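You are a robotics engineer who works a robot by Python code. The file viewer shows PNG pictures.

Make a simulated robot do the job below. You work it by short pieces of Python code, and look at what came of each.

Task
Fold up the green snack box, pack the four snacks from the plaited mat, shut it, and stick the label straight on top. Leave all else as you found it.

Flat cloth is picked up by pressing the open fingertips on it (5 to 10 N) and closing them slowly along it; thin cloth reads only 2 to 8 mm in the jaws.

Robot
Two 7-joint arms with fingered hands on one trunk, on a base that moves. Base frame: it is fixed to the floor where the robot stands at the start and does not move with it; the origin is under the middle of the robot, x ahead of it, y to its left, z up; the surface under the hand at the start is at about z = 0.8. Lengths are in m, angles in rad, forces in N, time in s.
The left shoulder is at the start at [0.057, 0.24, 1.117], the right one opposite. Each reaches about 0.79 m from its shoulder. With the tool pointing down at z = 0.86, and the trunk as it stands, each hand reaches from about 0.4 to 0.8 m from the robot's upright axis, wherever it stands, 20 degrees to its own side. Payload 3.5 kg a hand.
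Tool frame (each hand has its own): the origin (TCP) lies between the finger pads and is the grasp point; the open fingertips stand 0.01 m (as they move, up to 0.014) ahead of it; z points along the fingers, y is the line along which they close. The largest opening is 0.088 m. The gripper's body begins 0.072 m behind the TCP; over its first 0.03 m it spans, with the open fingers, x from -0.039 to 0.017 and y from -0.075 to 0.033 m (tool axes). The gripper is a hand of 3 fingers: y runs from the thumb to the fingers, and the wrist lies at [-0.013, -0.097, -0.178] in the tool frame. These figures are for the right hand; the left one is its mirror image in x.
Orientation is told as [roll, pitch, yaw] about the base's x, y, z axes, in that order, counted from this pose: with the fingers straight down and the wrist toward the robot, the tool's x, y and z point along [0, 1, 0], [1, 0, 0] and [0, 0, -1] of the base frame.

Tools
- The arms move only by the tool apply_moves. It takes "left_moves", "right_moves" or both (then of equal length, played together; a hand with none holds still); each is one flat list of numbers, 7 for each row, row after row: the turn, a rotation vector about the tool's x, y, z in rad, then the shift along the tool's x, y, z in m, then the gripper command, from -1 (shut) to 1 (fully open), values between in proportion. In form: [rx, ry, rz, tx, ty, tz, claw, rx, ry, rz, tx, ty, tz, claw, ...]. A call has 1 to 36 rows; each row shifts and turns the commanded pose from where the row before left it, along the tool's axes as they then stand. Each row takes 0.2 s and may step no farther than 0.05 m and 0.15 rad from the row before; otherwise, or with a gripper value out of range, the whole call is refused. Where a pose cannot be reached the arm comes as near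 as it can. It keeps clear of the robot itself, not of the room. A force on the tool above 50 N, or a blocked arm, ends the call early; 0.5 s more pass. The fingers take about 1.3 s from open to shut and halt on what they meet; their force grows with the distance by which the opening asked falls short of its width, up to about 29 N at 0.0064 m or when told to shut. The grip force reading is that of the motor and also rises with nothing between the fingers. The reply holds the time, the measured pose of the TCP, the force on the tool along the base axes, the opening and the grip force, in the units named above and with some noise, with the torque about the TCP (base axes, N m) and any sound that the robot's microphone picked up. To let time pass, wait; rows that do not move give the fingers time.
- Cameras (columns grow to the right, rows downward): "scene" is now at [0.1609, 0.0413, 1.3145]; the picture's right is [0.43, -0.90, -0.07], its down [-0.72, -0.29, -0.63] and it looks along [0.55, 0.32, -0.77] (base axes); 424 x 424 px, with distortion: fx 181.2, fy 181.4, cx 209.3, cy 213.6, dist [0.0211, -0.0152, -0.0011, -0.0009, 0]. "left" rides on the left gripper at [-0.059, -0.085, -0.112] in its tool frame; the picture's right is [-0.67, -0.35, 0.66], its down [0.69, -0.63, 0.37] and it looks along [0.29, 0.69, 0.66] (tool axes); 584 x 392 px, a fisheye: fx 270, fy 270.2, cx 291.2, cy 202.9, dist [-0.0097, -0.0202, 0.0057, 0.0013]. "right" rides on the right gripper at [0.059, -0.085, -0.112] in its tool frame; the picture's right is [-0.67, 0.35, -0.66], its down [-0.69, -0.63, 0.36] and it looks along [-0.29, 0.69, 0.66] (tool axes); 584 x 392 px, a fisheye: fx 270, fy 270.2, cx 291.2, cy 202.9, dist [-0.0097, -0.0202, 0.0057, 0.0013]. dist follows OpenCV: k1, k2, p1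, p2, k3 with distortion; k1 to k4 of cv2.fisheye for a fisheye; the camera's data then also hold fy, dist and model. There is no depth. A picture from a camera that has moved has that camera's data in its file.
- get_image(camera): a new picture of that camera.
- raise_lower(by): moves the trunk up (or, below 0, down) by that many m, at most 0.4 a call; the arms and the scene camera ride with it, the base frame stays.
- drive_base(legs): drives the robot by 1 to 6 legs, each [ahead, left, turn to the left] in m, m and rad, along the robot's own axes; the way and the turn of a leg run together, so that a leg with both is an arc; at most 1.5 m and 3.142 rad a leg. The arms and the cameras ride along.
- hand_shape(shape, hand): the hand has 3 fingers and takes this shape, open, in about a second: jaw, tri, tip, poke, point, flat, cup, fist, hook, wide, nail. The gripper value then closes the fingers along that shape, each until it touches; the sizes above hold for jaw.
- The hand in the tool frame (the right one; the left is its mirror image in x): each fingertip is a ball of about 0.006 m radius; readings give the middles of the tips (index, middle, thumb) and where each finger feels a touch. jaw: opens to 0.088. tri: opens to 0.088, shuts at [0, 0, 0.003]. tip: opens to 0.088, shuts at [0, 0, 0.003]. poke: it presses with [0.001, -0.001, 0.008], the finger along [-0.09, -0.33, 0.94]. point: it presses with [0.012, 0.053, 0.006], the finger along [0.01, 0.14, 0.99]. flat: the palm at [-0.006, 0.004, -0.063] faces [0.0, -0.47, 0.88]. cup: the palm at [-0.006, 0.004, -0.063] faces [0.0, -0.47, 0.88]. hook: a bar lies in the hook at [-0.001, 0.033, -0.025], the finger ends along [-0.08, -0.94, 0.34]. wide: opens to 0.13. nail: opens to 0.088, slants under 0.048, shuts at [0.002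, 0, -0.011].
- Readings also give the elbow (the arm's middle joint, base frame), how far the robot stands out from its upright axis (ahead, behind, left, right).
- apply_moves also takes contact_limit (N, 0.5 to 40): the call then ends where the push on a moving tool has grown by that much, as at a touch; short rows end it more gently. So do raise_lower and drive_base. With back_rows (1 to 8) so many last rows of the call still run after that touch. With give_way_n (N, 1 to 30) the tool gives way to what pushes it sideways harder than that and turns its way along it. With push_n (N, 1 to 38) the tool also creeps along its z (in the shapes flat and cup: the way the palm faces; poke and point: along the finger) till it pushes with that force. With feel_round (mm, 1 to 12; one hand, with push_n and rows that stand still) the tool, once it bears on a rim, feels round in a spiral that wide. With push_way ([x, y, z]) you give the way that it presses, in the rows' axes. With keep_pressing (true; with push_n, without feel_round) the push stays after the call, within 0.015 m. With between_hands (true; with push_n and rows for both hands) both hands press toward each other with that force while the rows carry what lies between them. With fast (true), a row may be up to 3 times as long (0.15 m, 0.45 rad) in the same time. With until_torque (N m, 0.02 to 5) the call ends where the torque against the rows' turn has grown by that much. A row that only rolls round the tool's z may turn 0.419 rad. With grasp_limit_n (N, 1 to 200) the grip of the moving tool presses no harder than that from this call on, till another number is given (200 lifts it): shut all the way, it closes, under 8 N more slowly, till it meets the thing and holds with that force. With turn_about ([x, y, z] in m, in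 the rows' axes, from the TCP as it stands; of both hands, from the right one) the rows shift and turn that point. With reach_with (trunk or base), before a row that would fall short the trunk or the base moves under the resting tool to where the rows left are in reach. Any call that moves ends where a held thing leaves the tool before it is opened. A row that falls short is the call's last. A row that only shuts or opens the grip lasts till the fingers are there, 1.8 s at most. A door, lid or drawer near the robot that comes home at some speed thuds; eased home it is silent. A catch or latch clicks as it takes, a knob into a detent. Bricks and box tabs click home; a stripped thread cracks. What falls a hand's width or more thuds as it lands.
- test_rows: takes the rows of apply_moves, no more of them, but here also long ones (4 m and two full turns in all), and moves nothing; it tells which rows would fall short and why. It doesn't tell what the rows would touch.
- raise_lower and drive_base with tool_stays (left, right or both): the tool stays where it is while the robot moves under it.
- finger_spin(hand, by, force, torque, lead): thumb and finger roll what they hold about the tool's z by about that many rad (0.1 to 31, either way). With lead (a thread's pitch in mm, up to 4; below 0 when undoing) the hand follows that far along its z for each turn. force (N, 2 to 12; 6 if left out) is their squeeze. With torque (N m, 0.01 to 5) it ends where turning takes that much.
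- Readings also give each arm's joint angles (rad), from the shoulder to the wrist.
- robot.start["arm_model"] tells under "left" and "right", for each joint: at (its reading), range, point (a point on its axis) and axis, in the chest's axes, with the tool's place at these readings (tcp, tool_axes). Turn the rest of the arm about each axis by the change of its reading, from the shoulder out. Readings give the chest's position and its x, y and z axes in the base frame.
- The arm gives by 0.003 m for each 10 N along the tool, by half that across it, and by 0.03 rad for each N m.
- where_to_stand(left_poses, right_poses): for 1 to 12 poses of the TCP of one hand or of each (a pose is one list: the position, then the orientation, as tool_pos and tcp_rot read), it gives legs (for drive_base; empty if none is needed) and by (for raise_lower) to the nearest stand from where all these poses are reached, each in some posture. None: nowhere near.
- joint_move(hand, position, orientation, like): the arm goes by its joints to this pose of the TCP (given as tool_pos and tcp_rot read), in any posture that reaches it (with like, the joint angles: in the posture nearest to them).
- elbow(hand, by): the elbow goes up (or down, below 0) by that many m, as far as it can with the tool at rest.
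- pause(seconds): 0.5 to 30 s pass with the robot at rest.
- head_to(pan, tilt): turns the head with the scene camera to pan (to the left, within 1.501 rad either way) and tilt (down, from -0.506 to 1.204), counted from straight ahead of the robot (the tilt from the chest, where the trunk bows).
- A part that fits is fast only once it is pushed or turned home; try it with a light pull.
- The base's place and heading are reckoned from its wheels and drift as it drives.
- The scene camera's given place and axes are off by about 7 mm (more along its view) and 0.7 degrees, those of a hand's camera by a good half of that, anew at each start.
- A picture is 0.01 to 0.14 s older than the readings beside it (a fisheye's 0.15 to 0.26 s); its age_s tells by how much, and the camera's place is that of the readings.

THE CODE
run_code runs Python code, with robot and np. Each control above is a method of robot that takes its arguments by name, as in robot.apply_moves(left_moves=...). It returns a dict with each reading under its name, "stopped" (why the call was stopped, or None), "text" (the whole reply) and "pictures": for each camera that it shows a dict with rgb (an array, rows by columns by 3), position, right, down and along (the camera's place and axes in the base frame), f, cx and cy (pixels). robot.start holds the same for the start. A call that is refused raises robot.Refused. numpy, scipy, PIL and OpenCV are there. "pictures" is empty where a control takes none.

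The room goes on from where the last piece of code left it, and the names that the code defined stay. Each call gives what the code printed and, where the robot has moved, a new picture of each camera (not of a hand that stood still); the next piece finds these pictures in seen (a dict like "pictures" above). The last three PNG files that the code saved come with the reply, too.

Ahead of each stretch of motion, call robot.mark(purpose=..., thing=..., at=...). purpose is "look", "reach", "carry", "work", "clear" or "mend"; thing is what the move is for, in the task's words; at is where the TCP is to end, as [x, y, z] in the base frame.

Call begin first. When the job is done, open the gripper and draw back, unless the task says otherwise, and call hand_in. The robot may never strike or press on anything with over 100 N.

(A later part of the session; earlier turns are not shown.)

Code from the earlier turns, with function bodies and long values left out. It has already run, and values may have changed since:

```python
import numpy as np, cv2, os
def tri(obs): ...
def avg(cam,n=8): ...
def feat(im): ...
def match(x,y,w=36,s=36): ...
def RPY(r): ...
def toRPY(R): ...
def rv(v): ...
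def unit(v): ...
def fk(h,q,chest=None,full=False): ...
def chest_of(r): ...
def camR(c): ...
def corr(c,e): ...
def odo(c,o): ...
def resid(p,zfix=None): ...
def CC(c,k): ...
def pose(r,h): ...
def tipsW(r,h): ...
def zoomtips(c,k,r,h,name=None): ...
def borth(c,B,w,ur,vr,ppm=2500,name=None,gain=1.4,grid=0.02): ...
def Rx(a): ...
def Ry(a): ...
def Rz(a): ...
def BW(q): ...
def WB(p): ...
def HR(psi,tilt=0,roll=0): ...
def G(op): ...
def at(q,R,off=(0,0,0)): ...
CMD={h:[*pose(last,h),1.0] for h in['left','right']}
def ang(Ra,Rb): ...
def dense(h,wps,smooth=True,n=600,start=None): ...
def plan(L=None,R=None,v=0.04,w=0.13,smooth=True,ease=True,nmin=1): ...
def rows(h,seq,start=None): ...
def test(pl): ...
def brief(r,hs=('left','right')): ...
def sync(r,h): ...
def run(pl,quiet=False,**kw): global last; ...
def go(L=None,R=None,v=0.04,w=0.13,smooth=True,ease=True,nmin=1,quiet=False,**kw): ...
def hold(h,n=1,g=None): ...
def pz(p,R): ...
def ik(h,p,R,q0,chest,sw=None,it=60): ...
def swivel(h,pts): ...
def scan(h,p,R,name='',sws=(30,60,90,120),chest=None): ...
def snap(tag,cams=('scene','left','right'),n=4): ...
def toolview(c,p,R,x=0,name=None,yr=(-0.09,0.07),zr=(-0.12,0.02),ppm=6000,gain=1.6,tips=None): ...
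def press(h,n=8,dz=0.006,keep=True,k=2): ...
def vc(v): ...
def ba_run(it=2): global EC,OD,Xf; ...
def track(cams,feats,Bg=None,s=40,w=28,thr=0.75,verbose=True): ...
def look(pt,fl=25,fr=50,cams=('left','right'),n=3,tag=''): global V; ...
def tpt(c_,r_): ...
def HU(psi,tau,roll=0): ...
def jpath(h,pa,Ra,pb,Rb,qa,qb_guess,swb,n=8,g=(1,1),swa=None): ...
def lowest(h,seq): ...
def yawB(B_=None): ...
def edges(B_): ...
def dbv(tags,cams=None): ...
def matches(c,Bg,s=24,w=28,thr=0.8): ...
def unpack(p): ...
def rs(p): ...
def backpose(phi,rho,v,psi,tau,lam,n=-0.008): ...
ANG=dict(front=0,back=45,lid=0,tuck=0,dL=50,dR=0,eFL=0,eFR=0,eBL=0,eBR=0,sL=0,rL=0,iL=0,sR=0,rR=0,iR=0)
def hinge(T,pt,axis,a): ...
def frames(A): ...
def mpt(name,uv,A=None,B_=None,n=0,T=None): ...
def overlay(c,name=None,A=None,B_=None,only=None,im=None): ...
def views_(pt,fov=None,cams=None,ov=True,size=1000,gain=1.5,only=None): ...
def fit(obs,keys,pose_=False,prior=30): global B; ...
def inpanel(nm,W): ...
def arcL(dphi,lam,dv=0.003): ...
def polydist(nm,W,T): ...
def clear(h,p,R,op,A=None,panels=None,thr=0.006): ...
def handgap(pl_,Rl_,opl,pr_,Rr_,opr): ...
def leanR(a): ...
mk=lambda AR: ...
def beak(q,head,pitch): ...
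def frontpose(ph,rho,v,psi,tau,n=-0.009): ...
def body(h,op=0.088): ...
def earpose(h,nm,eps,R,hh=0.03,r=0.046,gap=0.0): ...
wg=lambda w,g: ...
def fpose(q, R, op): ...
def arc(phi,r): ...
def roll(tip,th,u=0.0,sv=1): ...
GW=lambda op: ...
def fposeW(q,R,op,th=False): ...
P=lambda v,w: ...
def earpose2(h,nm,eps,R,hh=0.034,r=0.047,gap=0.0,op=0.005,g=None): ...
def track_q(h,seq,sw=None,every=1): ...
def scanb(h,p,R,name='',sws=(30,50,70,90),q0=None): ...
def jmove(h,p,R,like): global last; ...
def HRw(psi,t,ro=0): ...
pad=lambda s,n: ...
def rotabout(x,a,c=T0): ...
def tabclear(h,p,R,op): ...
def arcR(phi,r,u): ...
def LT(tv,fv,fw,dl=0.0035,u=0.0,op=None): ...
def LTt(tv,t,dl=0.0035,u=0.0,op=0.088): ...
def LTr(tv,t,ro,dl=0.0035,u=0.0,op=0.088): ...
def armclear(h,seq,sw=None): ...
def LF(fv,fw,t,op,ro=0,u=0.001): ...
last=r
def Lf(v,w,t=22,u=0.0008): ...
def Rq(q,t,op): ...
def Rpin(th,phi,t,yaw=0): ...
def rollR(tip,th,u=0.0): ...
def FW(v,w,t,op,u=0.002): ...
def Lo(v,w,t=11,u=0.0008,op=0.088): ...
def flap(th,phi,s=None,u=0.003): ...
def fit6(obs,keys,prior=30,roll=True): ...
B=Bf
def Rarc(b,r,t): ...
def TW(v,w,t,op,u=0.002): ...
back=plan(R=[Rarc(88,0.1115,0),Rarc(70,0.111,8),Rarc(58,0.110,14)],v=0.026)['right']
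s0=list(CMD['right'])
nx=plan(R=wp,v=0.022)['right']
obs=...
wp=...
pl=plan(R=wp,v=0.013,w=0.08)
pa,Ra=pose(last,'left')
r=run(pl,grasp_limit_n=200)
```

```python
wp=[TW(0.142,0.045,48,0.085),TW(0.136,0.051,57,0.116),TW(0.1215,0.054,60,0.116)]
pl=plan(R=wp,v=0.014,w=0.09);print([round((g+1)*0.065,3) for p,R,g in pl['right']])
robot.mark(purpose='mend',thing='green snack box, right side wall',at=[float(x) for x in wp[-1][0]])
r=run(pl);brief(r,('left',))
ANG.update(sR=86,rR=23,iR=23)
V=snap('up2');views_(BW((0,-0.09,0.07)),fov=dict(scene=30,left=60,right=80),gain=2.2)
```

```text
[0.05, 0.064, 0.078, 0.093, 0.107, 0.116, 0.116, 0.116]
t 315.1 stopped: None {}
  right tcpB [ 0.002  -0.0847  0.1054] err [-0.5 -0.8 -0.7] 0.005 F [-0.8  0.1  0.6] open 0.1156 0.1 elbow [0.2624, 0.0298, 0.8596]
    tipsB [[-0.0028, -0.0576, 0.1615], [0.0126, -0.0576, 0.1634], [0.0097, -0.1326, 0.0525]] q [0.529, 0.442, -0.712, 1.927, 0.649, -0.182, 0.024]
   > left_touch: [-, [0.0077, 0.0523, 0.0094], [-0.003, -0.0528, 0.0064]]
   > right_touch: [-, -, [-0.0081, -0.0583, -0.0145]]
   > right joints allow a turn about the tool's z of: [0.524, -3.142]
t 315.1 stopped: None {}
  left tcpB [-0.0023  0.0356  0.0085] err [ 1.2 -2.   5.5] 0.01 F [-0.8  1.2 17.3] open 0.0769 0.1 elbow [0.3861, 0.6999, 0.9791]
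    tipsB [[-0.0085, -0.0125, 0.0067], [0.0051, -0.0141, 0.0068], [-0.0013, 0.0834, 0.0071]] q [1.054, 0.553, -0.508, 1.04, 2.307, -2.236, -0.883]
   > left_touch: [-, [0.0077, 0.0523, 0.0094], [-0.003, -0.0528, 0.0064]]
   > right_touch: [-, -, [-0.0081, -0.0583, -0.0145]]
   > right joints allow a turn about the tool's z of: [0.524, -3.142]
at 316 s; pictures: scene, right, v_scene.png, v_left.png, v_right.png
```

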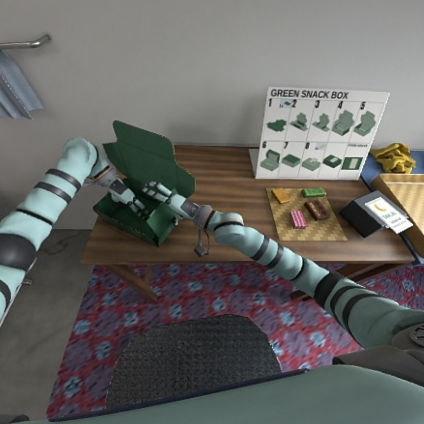

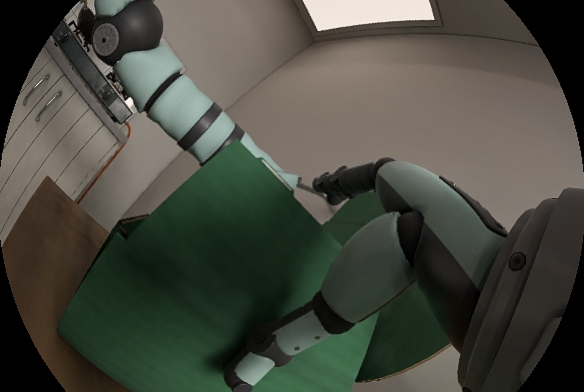

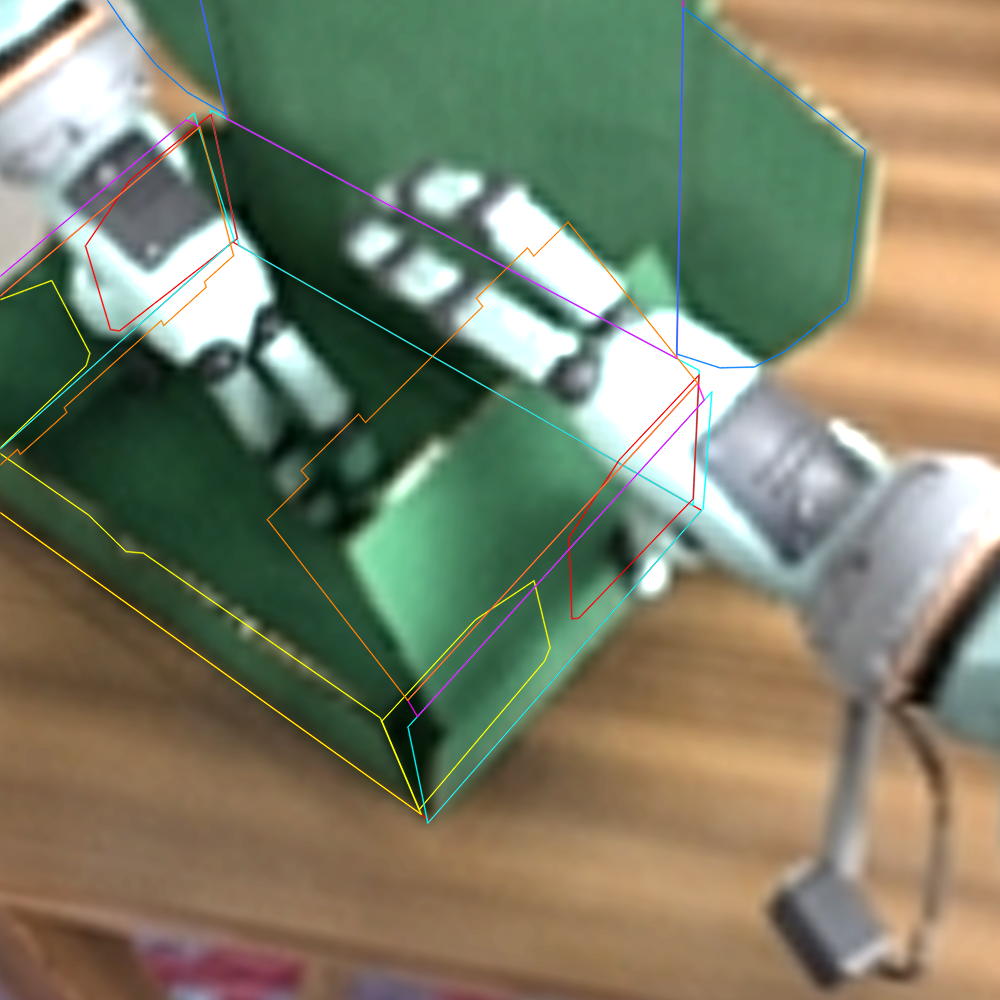

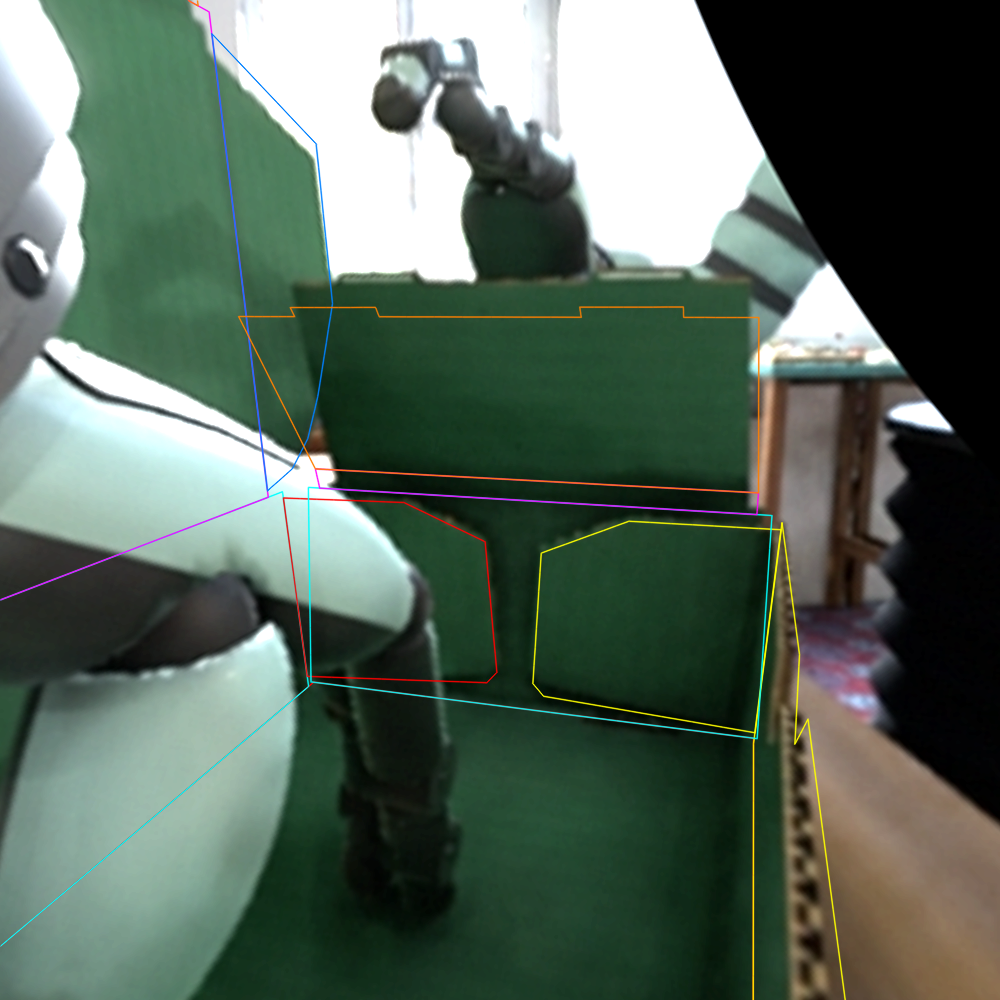

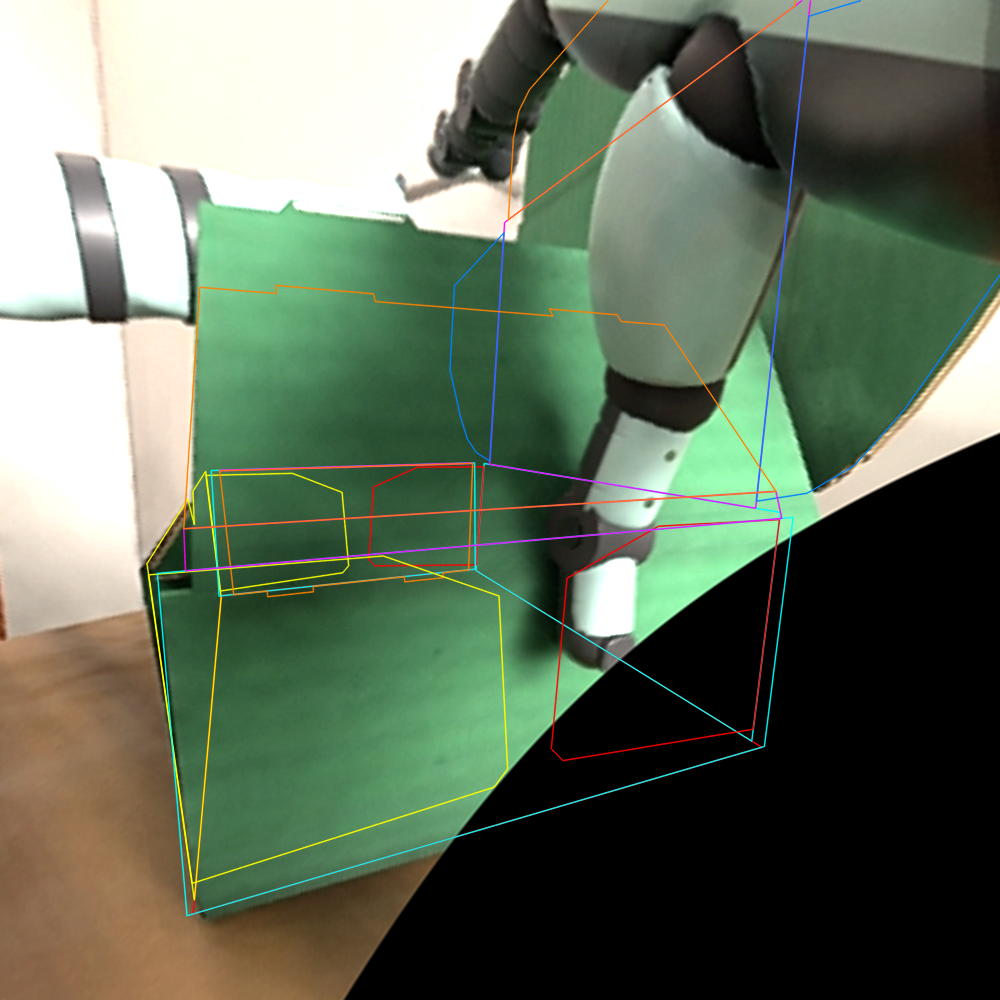

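```python
p0,R0_,g0=CMD['right']
wp=[(p0+B[1]@np.array([0,0.008,0]),R0_,g0),TW(0.1165,0.054,62,0.094)]
pl=plan(R=wp,v=0.005);pl['right']=[(p,R,g0 if i<len(pl['right'])-3 else GW([0.108,0.100,0.092][i-len(pl['right'])+3])) for i,(p,R,g) in enumerate(pl['right'])]
print([(np.round(WB(p),3).tolist(),round((g+1)*0.065,3)) for p,R,g in pl['right']])
robot.mark(purpose='work',thing='green snack box, right side wall',at=[float(x) for x in wp[-1][0]])
r=run(pl)
ANG.update(sR=89,rR=21,iR=21)
V=snap('up3');views_(BW((0,-0.08,0.09)),fov=dict(scene=30,left=60,right=80),gain=2.2,only=['sR','rR','iR'])
```

```text
[([0.002, -0.082, 0.106], 0.116), ([0.002, -0.077, 0.106], 0.116), ([0.002, -0.079, 0.105], 0.116), ([0.002, -0.083, 0.103], 0.116), ([0.002, -0.088, 0.102], 0.108), ([0.002, -0.091, 0.101], 0.1), ([0.002, -0.092, 0.101], 0.092)]
t 318.3 stopped: None {}
  right tcpB [ 0.0016 -0.0931  0.0995] err [-1.1 -0.9 -1.4] 0.007 F [ 0.2 -1.3 -2. ] open 0.1048 5.2 elbow [0.2563, 0.0192, 0.8579]
    tipsB [[-0.0033, -0.0687, 0.1446], [0.0109, -0.0678, 0.147], [0.0009, -0.1267, 0.0487]] q [0.508, 0.469, -0.735, 1.925, 0.63, -0.093, -0.002]
   > left_touch: [-, [0.0079, 0.0512, 0.0088], [-0.0028, -0.0532, 0.0055]]
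   > right_touch: [-, -, [-0.0001, -0.0582, -0.0008]]
   > right joints allow a turn about the tool's z of: [0.524, -3.142]
at 320 s; pictures: scene, right, v_scene.png, v_left.png, v_right.png
```

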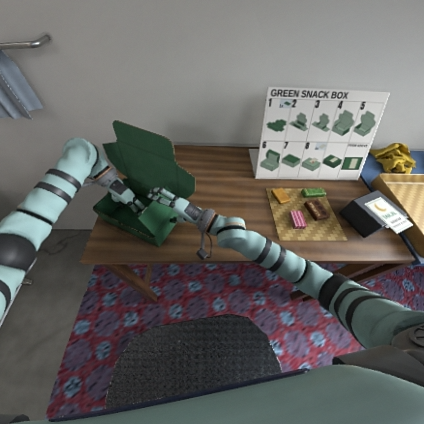

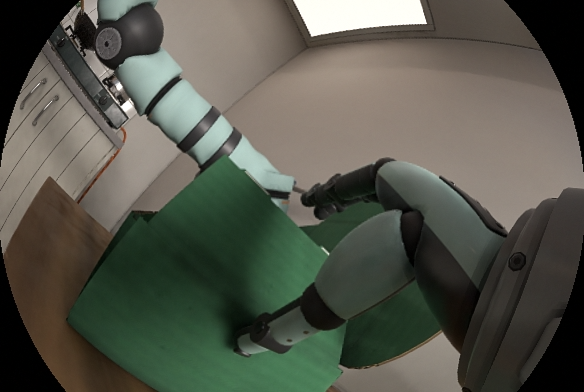

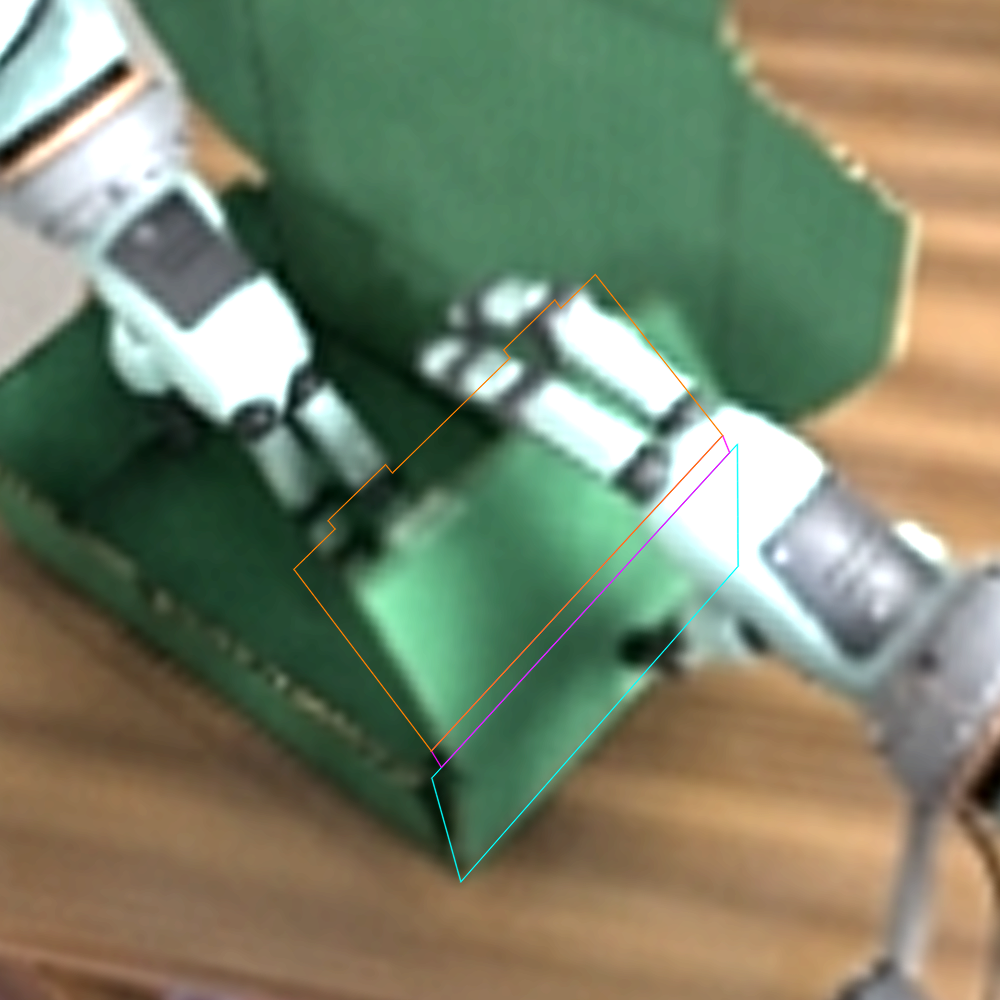

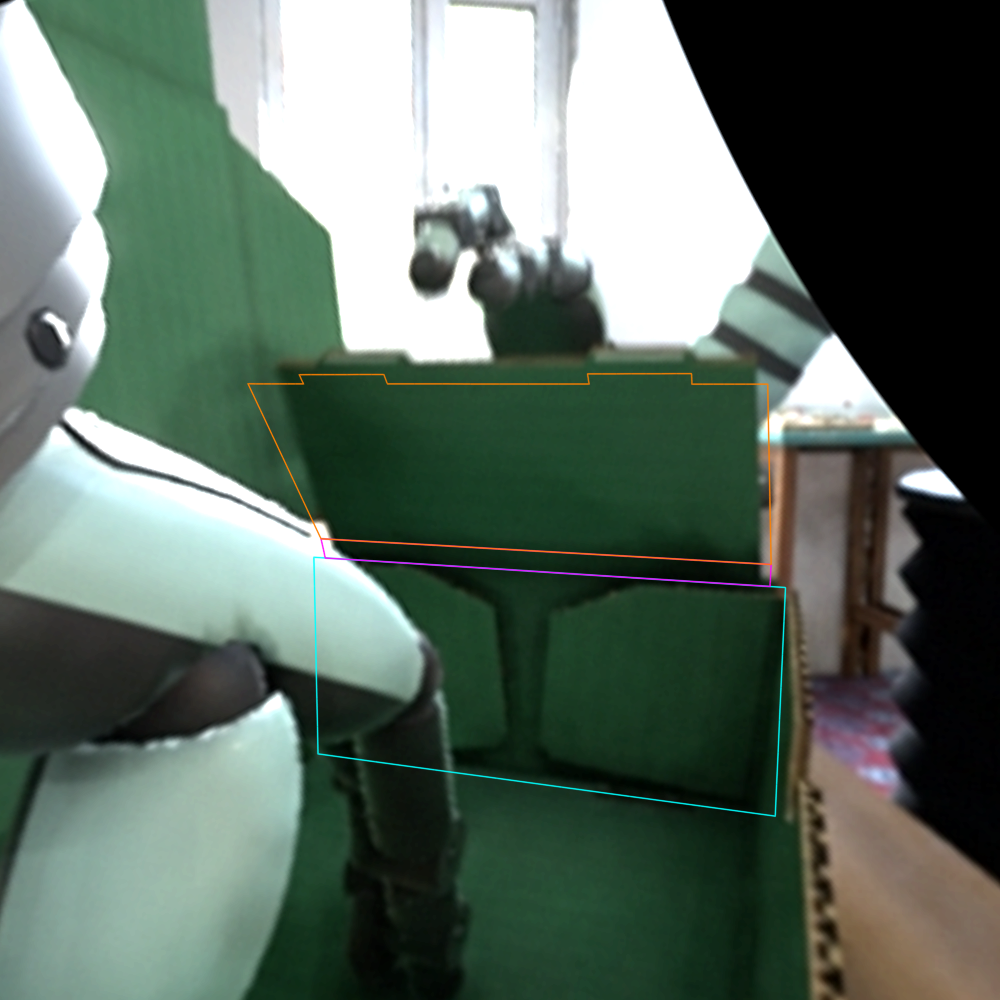

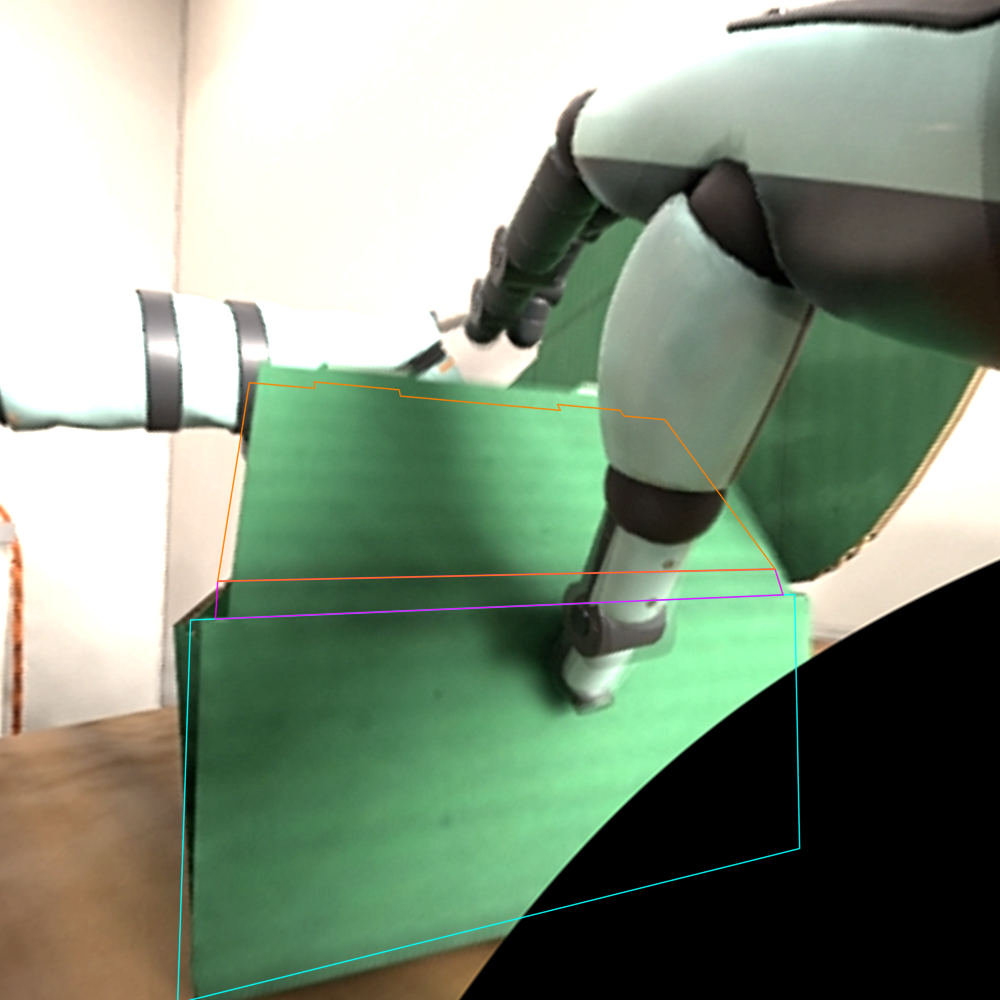

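```python
last=robot.pause(seconds=0.5);brief(last,('right',))
V=snap('up3b');views_(BW((0,-0.08,0.09)),fov=dict(scene=30,left=60,right=80),gain=2.2,ov=False)
```

```text
t 322.2 stopped: None {}
  right tcpB [ 0.0013 -0.0931  0.1   ] err [-1.3 -0.8 -0.9] 0.007 F [-0.3 -2.7  0.4] open 0.09 0.0 elbow [0.2563, 0.0192, 0.8579]
    tipsB [[-0.0044, -0.0673, 0.1436], [0.0105, -0.0673, 0.1448], [0.0009, -0.1175, 0.0547]] q [0.508, 0.471, -0.733, 1.927, 0.632, -0.096, 0.0]
   > left_mean force: [-0.15, 1.76, 17.71]
   > left_touch: [-, [0.0079, 0.0524, 0.0087], [-0.0026, -0.0533, 0.006]]
   > right_mean force: [-1.25, -1.38, 0.33]
   > right_touch: [-, -, [-0.0001, -0.0504, 0.0047]]
at 324 s; pictures: scene, right, v_scene.png, v_left.png, v_right.png
```

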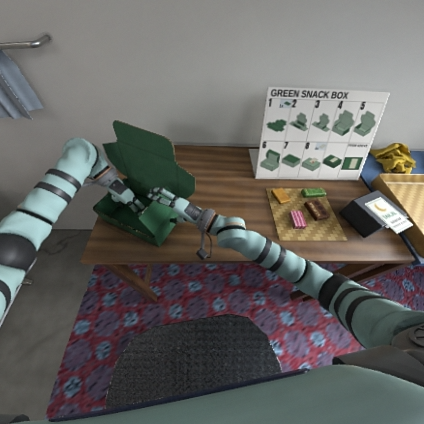

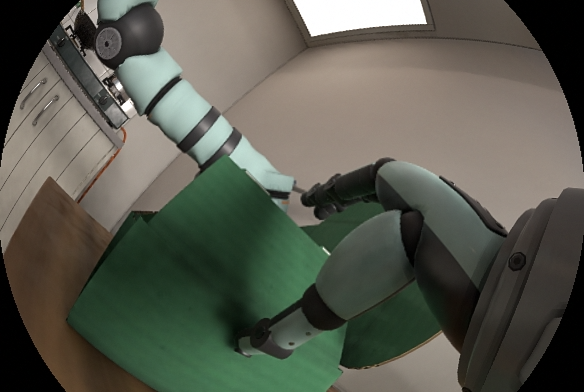

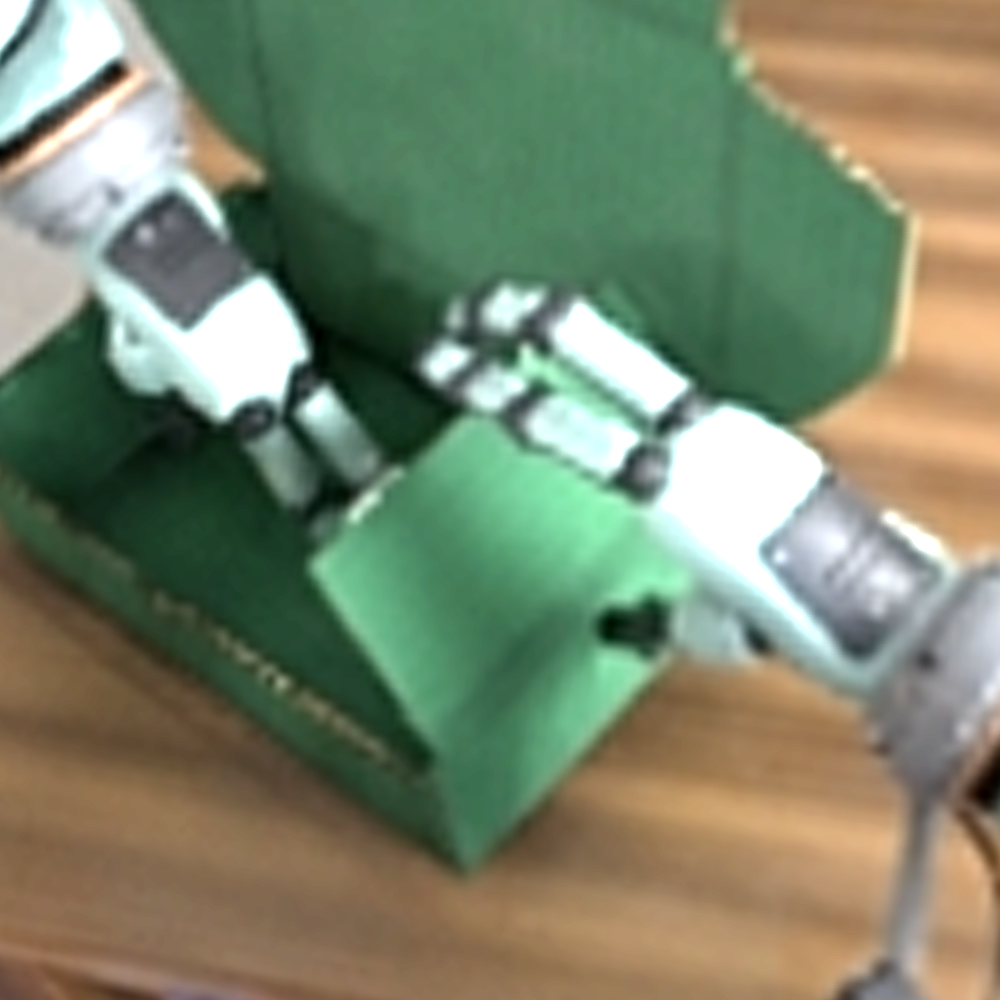

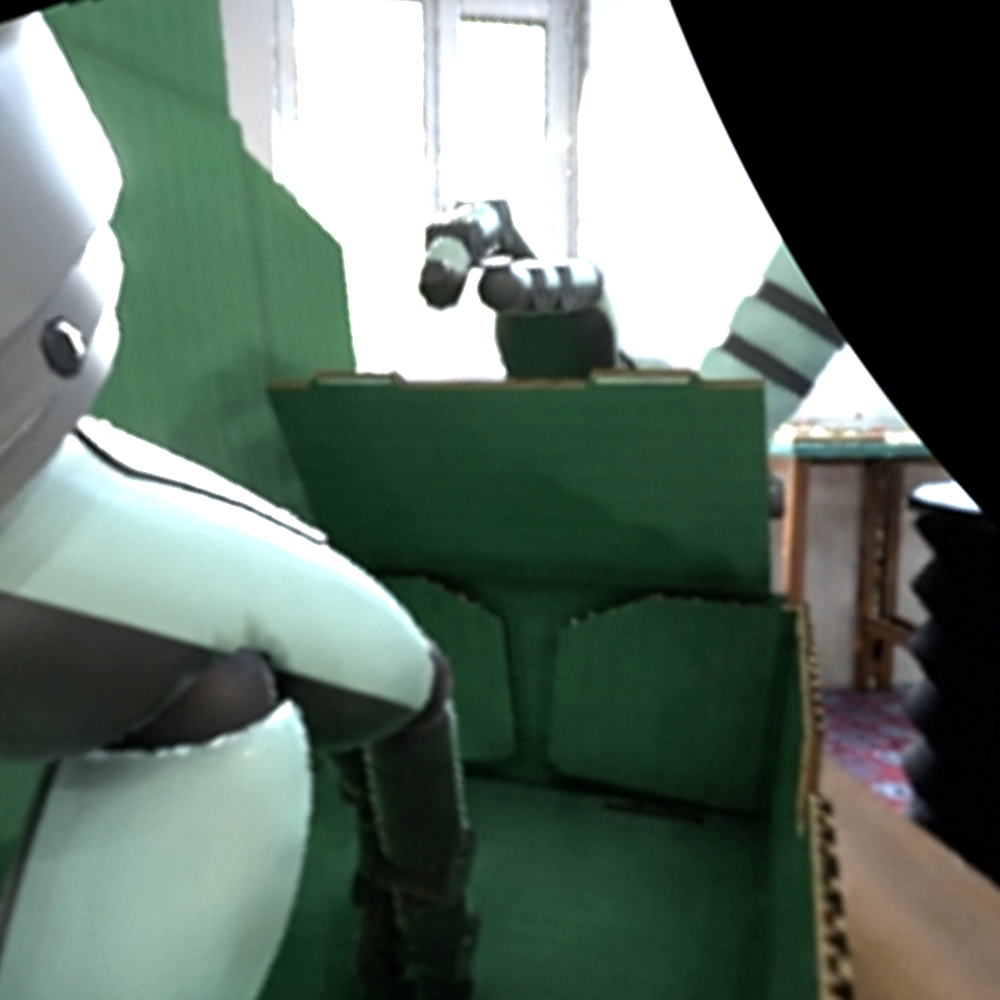

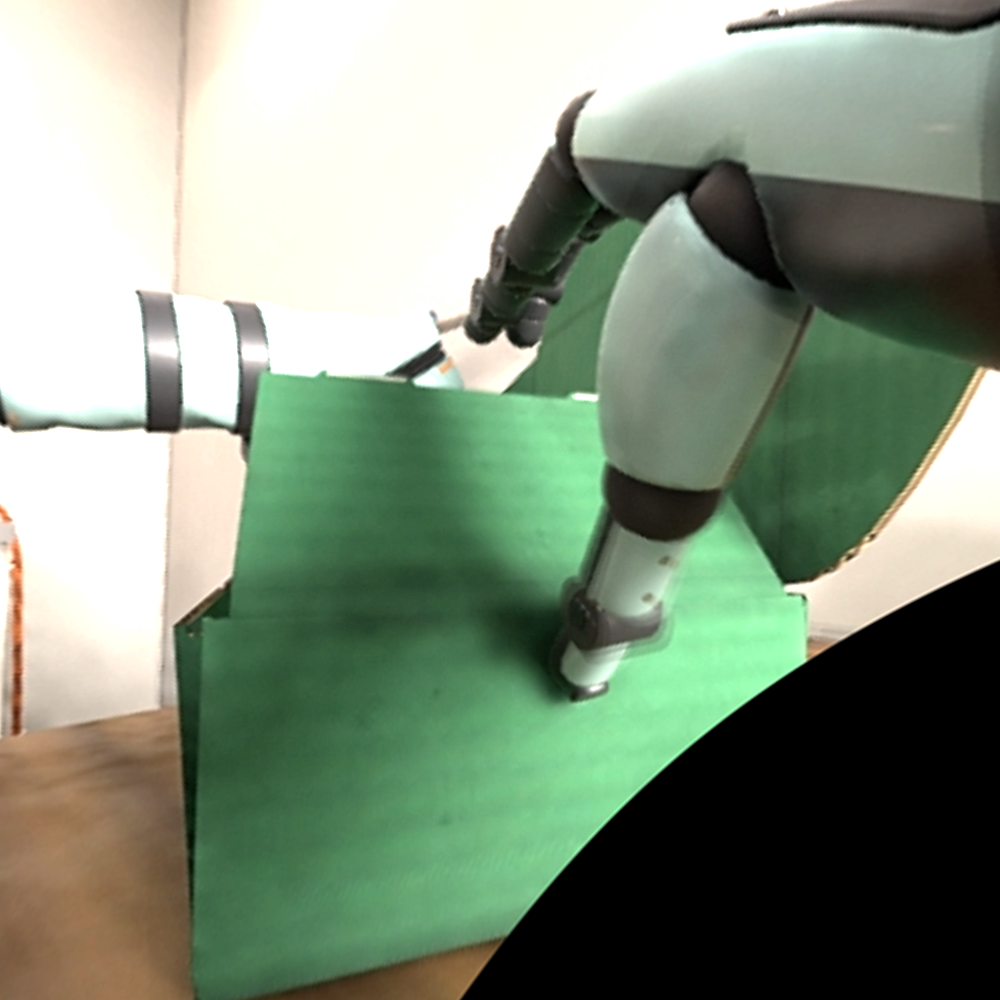

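```python
seq=[TW(0.1175,0.051,63,0.086),TW(0.1175,0.048,64,0.077),TW(0.1175,0.047,64,0.068),TW(0.1175,0.047,63,0.059),TW(0.1178,0.047,59,0.053)]
robot.mark(purpose='work',thing='green snack box, right inner wall',at=[float(x) for x in seq[-1][0]])
r=run({'right':seq})
ANG.update(sR=89,rR=28,iR=28)
V=snap('touch',n=2);views_(BW((0,-0.08,0.08)),fov=dict(scene=30,left=60,right=80),gain=2.2,only=['sR','rR','iR'])
```

```text
t 325.1 stopped: None {}
  right tcpB [ 0.0013 -0.1032  0.0748] err [-0.6  0.3 -1.3] 0.004 F [0.1 0.2 0.2] open 0.0435 0.1 elbow [0.247, 0.008, 0.8608]
    tipsB [[-0.0039, -0.0849, 0.0995], [0.01, -0.0848, 0.1001], [0.0019, -0.116, 0.0476]] q [0.483, 0.504, -0.759, 1.916, 0.623, -0.08, -0.009]
   > left_touch: [-, [0.0087, 0.0478, 0.0094], [-0.0035, -0.0518, 0.0062]]
   > right_touch: [-, [-0.0089, 0.0317, 0.0104], -]
   > right joints allow a turn about the tool's z of: [0.524, -3.142]
at 326 s; pictures: scene, right, v_scene.png, v_left.png, v_right.png
```

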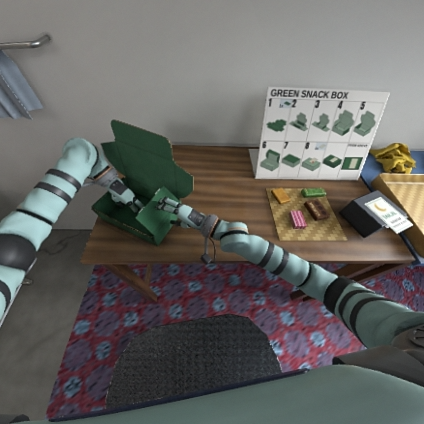

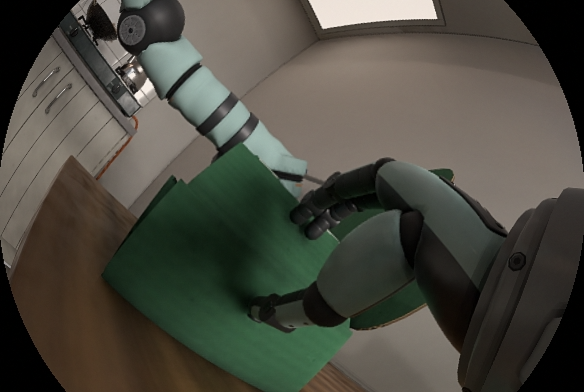

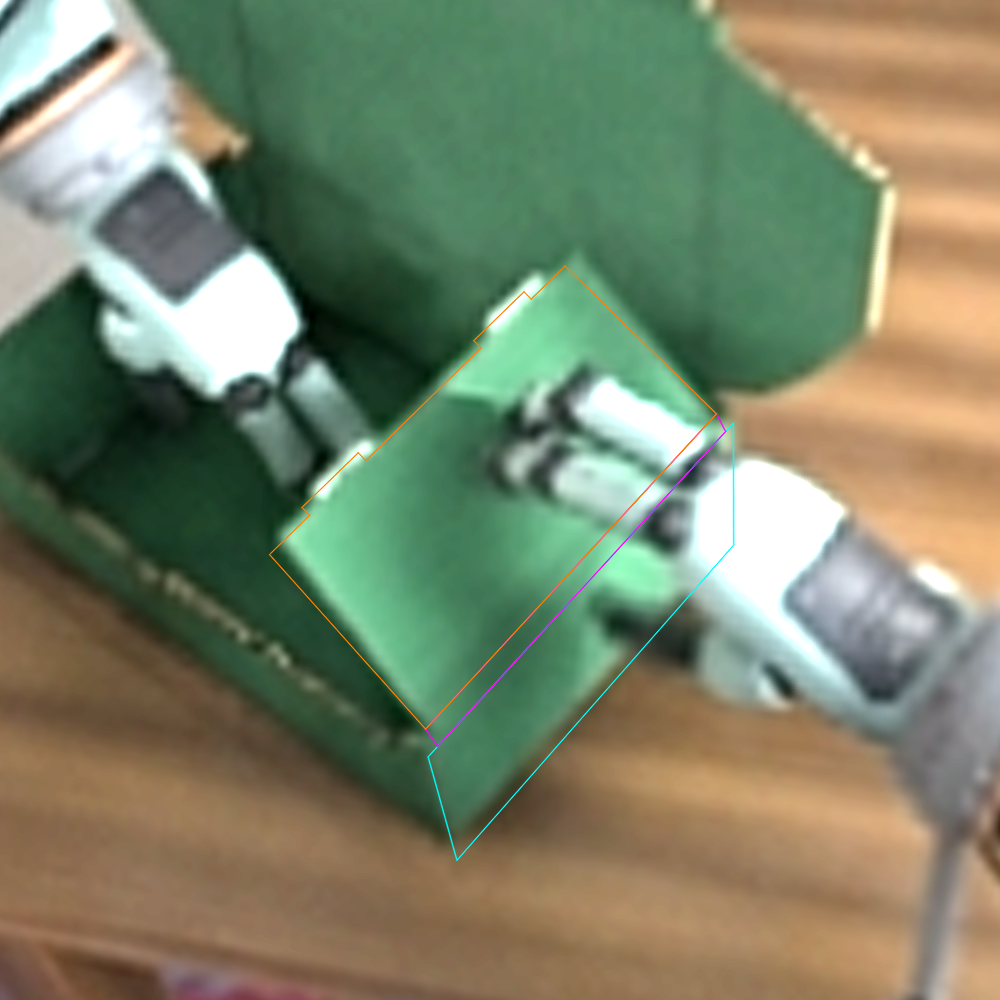

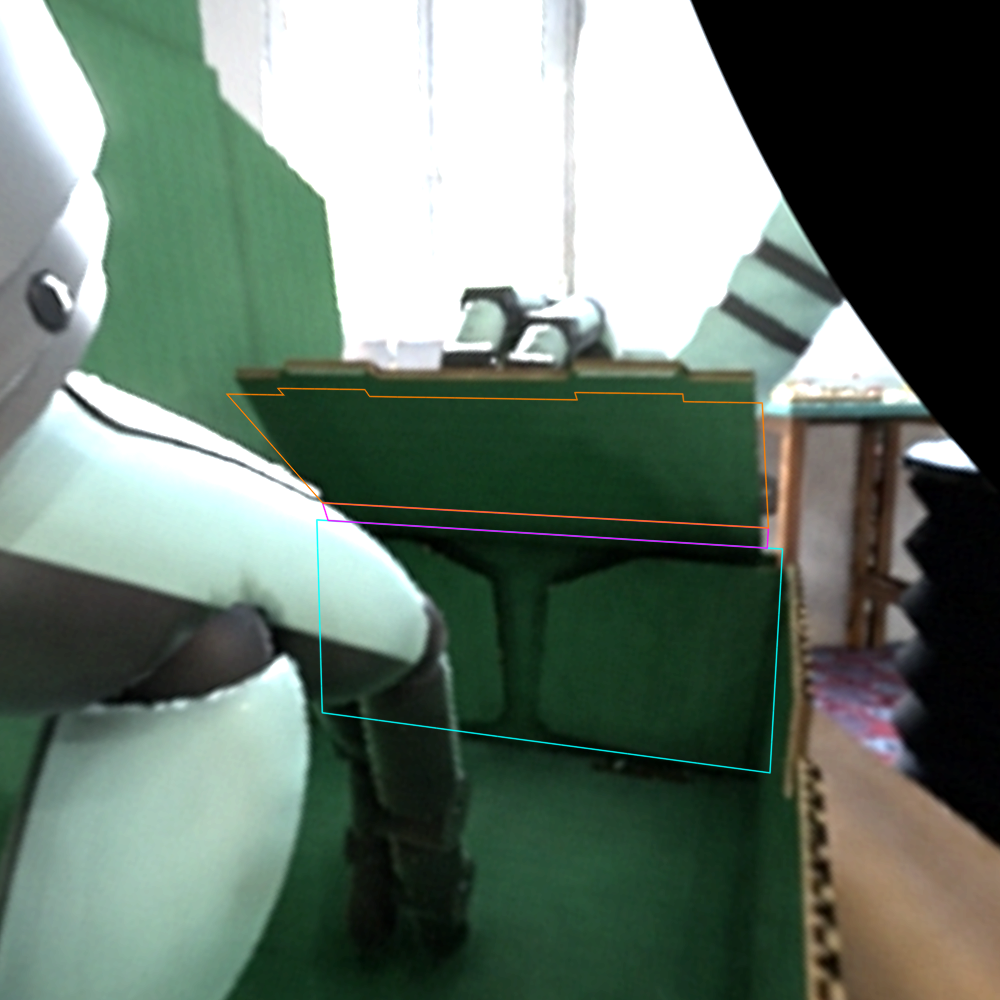

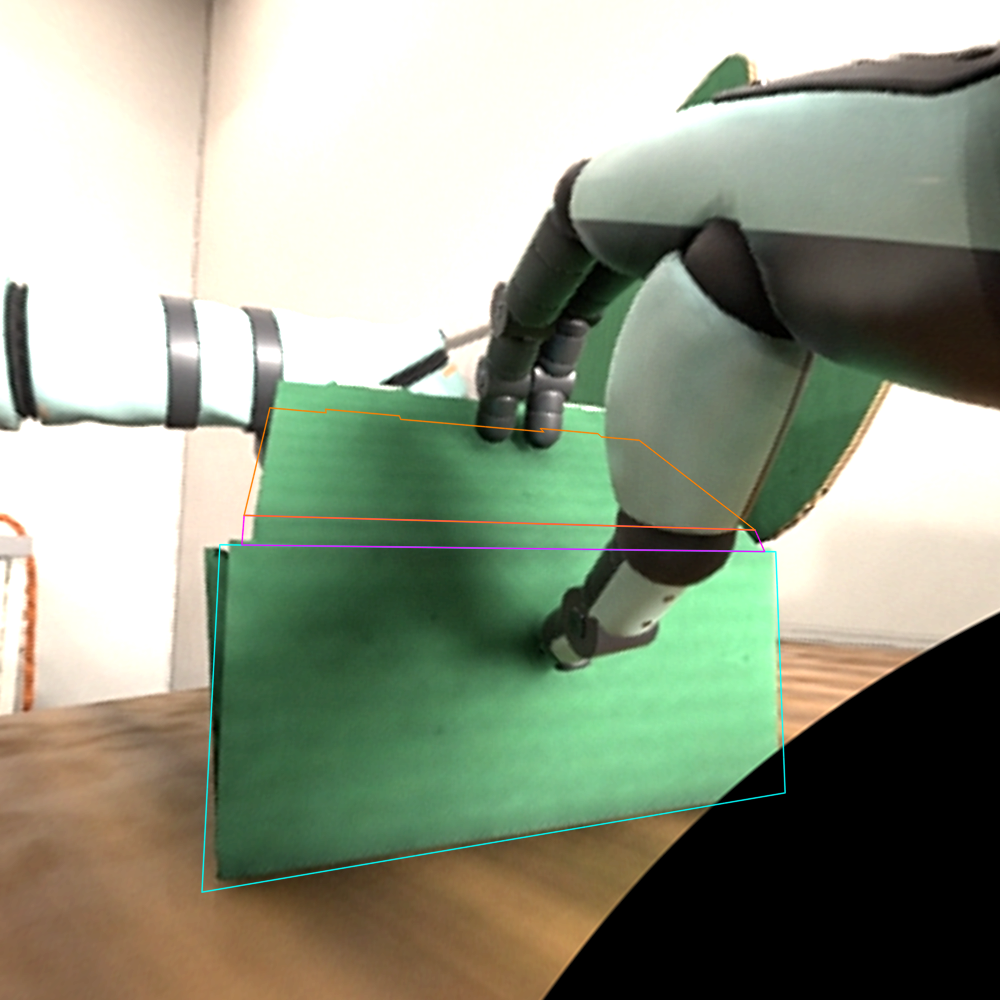

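```python
B=(B[0]+B[1]@np.array([0.001,0.0035,0]),B[1])
wp=[rollR((0.076,0.090),(0.119,0.046)),rollR((0.073,0.073),(0.119,0.040)),rollR((0.070,0.056),(0.119,0.038)),rollR((0.0776,0.040),(0.1185,0.034)),rollR((0.088,0.031),(0.118,0.030))]
pl=plan(R=wp,v=0.010,w=0.09);print([round((g+1)*0.065,3) for p,R,g in pl['right']]);test(pl)
robot.mark(purpose='work',thing='green snack box, right inner wall',at=[float(x) for x in wp[-1][0]])
r=run(pl);brief(r,('left',))
ANG.update(sR=90,rR=82,iR=82)
V=snap('down',n=2);views_(BW((0,-0.09,0.03)),fov=dict(scene=30,left=50,right=80),gain=2.2,only=['sR','rR','iR','base'])
```

```text
[0.053, 0.051, 0.05, 0.048, 0.046, 0.044, 0.043, 0.041, 0.04, 0.035, 0.031, 0.025, 0.02, 0.018]
every row is in reach
right fingertips at the last pose, as now bent (base frame): [[0.538, 0.448, 0.831], [0.549, 0.439, 0.832], [0.506, 0.39, 0.83]]
t 331.2 stopped: None {}
  right tcpB [ 0.003  -0.1048  0.0326] err [-0.  -2.  -0.7] 0.004 F [-0.8  2.3  0.6] open 0.0275 7.8 elbow [0.3626, 0.0756, 0.9243]
    tipsB [[-0.0012, -0.0851, 0.0305], [0.0127, -0.085, 0.0305], [0.0039, -0.117, 0.0311]] q [0.932, 0.386, -0.799, 1.817, 1.159, -1.517, 0.672]
   > left_touch: [-, [0.0066, 0.0518, 0.0092], [-0.0045, -0.0538, 0.007]]
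   > right_touch: [[0.0054, 0.0157, 0.0036], -, [-0.0001, -0.0058, 0.001]]
   > right joints allow a turn about the tool's z of: [1.396, -4.538]
t 331.2 stopped: None {}
  left tcpB [-0.0036  0.0314  0.0092] err [ 0.6 -2.4  6.2] 0.013 F [-0.2 -2.2 18.8] open 0.0771 0.1 elbow [0.3852, 0.6982, 0.9786]
    tipsB [[-0.0097, -0.0167, 0.0077], [0.0046, -0.019, 0.0072], [-0.0037, 0.0798, 0.0069]] q [1.051, 0.552, -0.506, 1.04, 2.307, -2.234, -0.885]
   > left_touch: [-, [0.0066, 0.0518, 0.0092], [-0.0045, -0.0538, 0.007]]
   > right_touch: [[0.0054, 0.0157, 0.0036], -, [-0.0001, -0.0058, 0.001]]
   > right joints allow a turn about the tool's z of: [1.396, -4.538]
at 332 s; pictures: scene, right, v_scene.png, v_left.png, v_right.png
```

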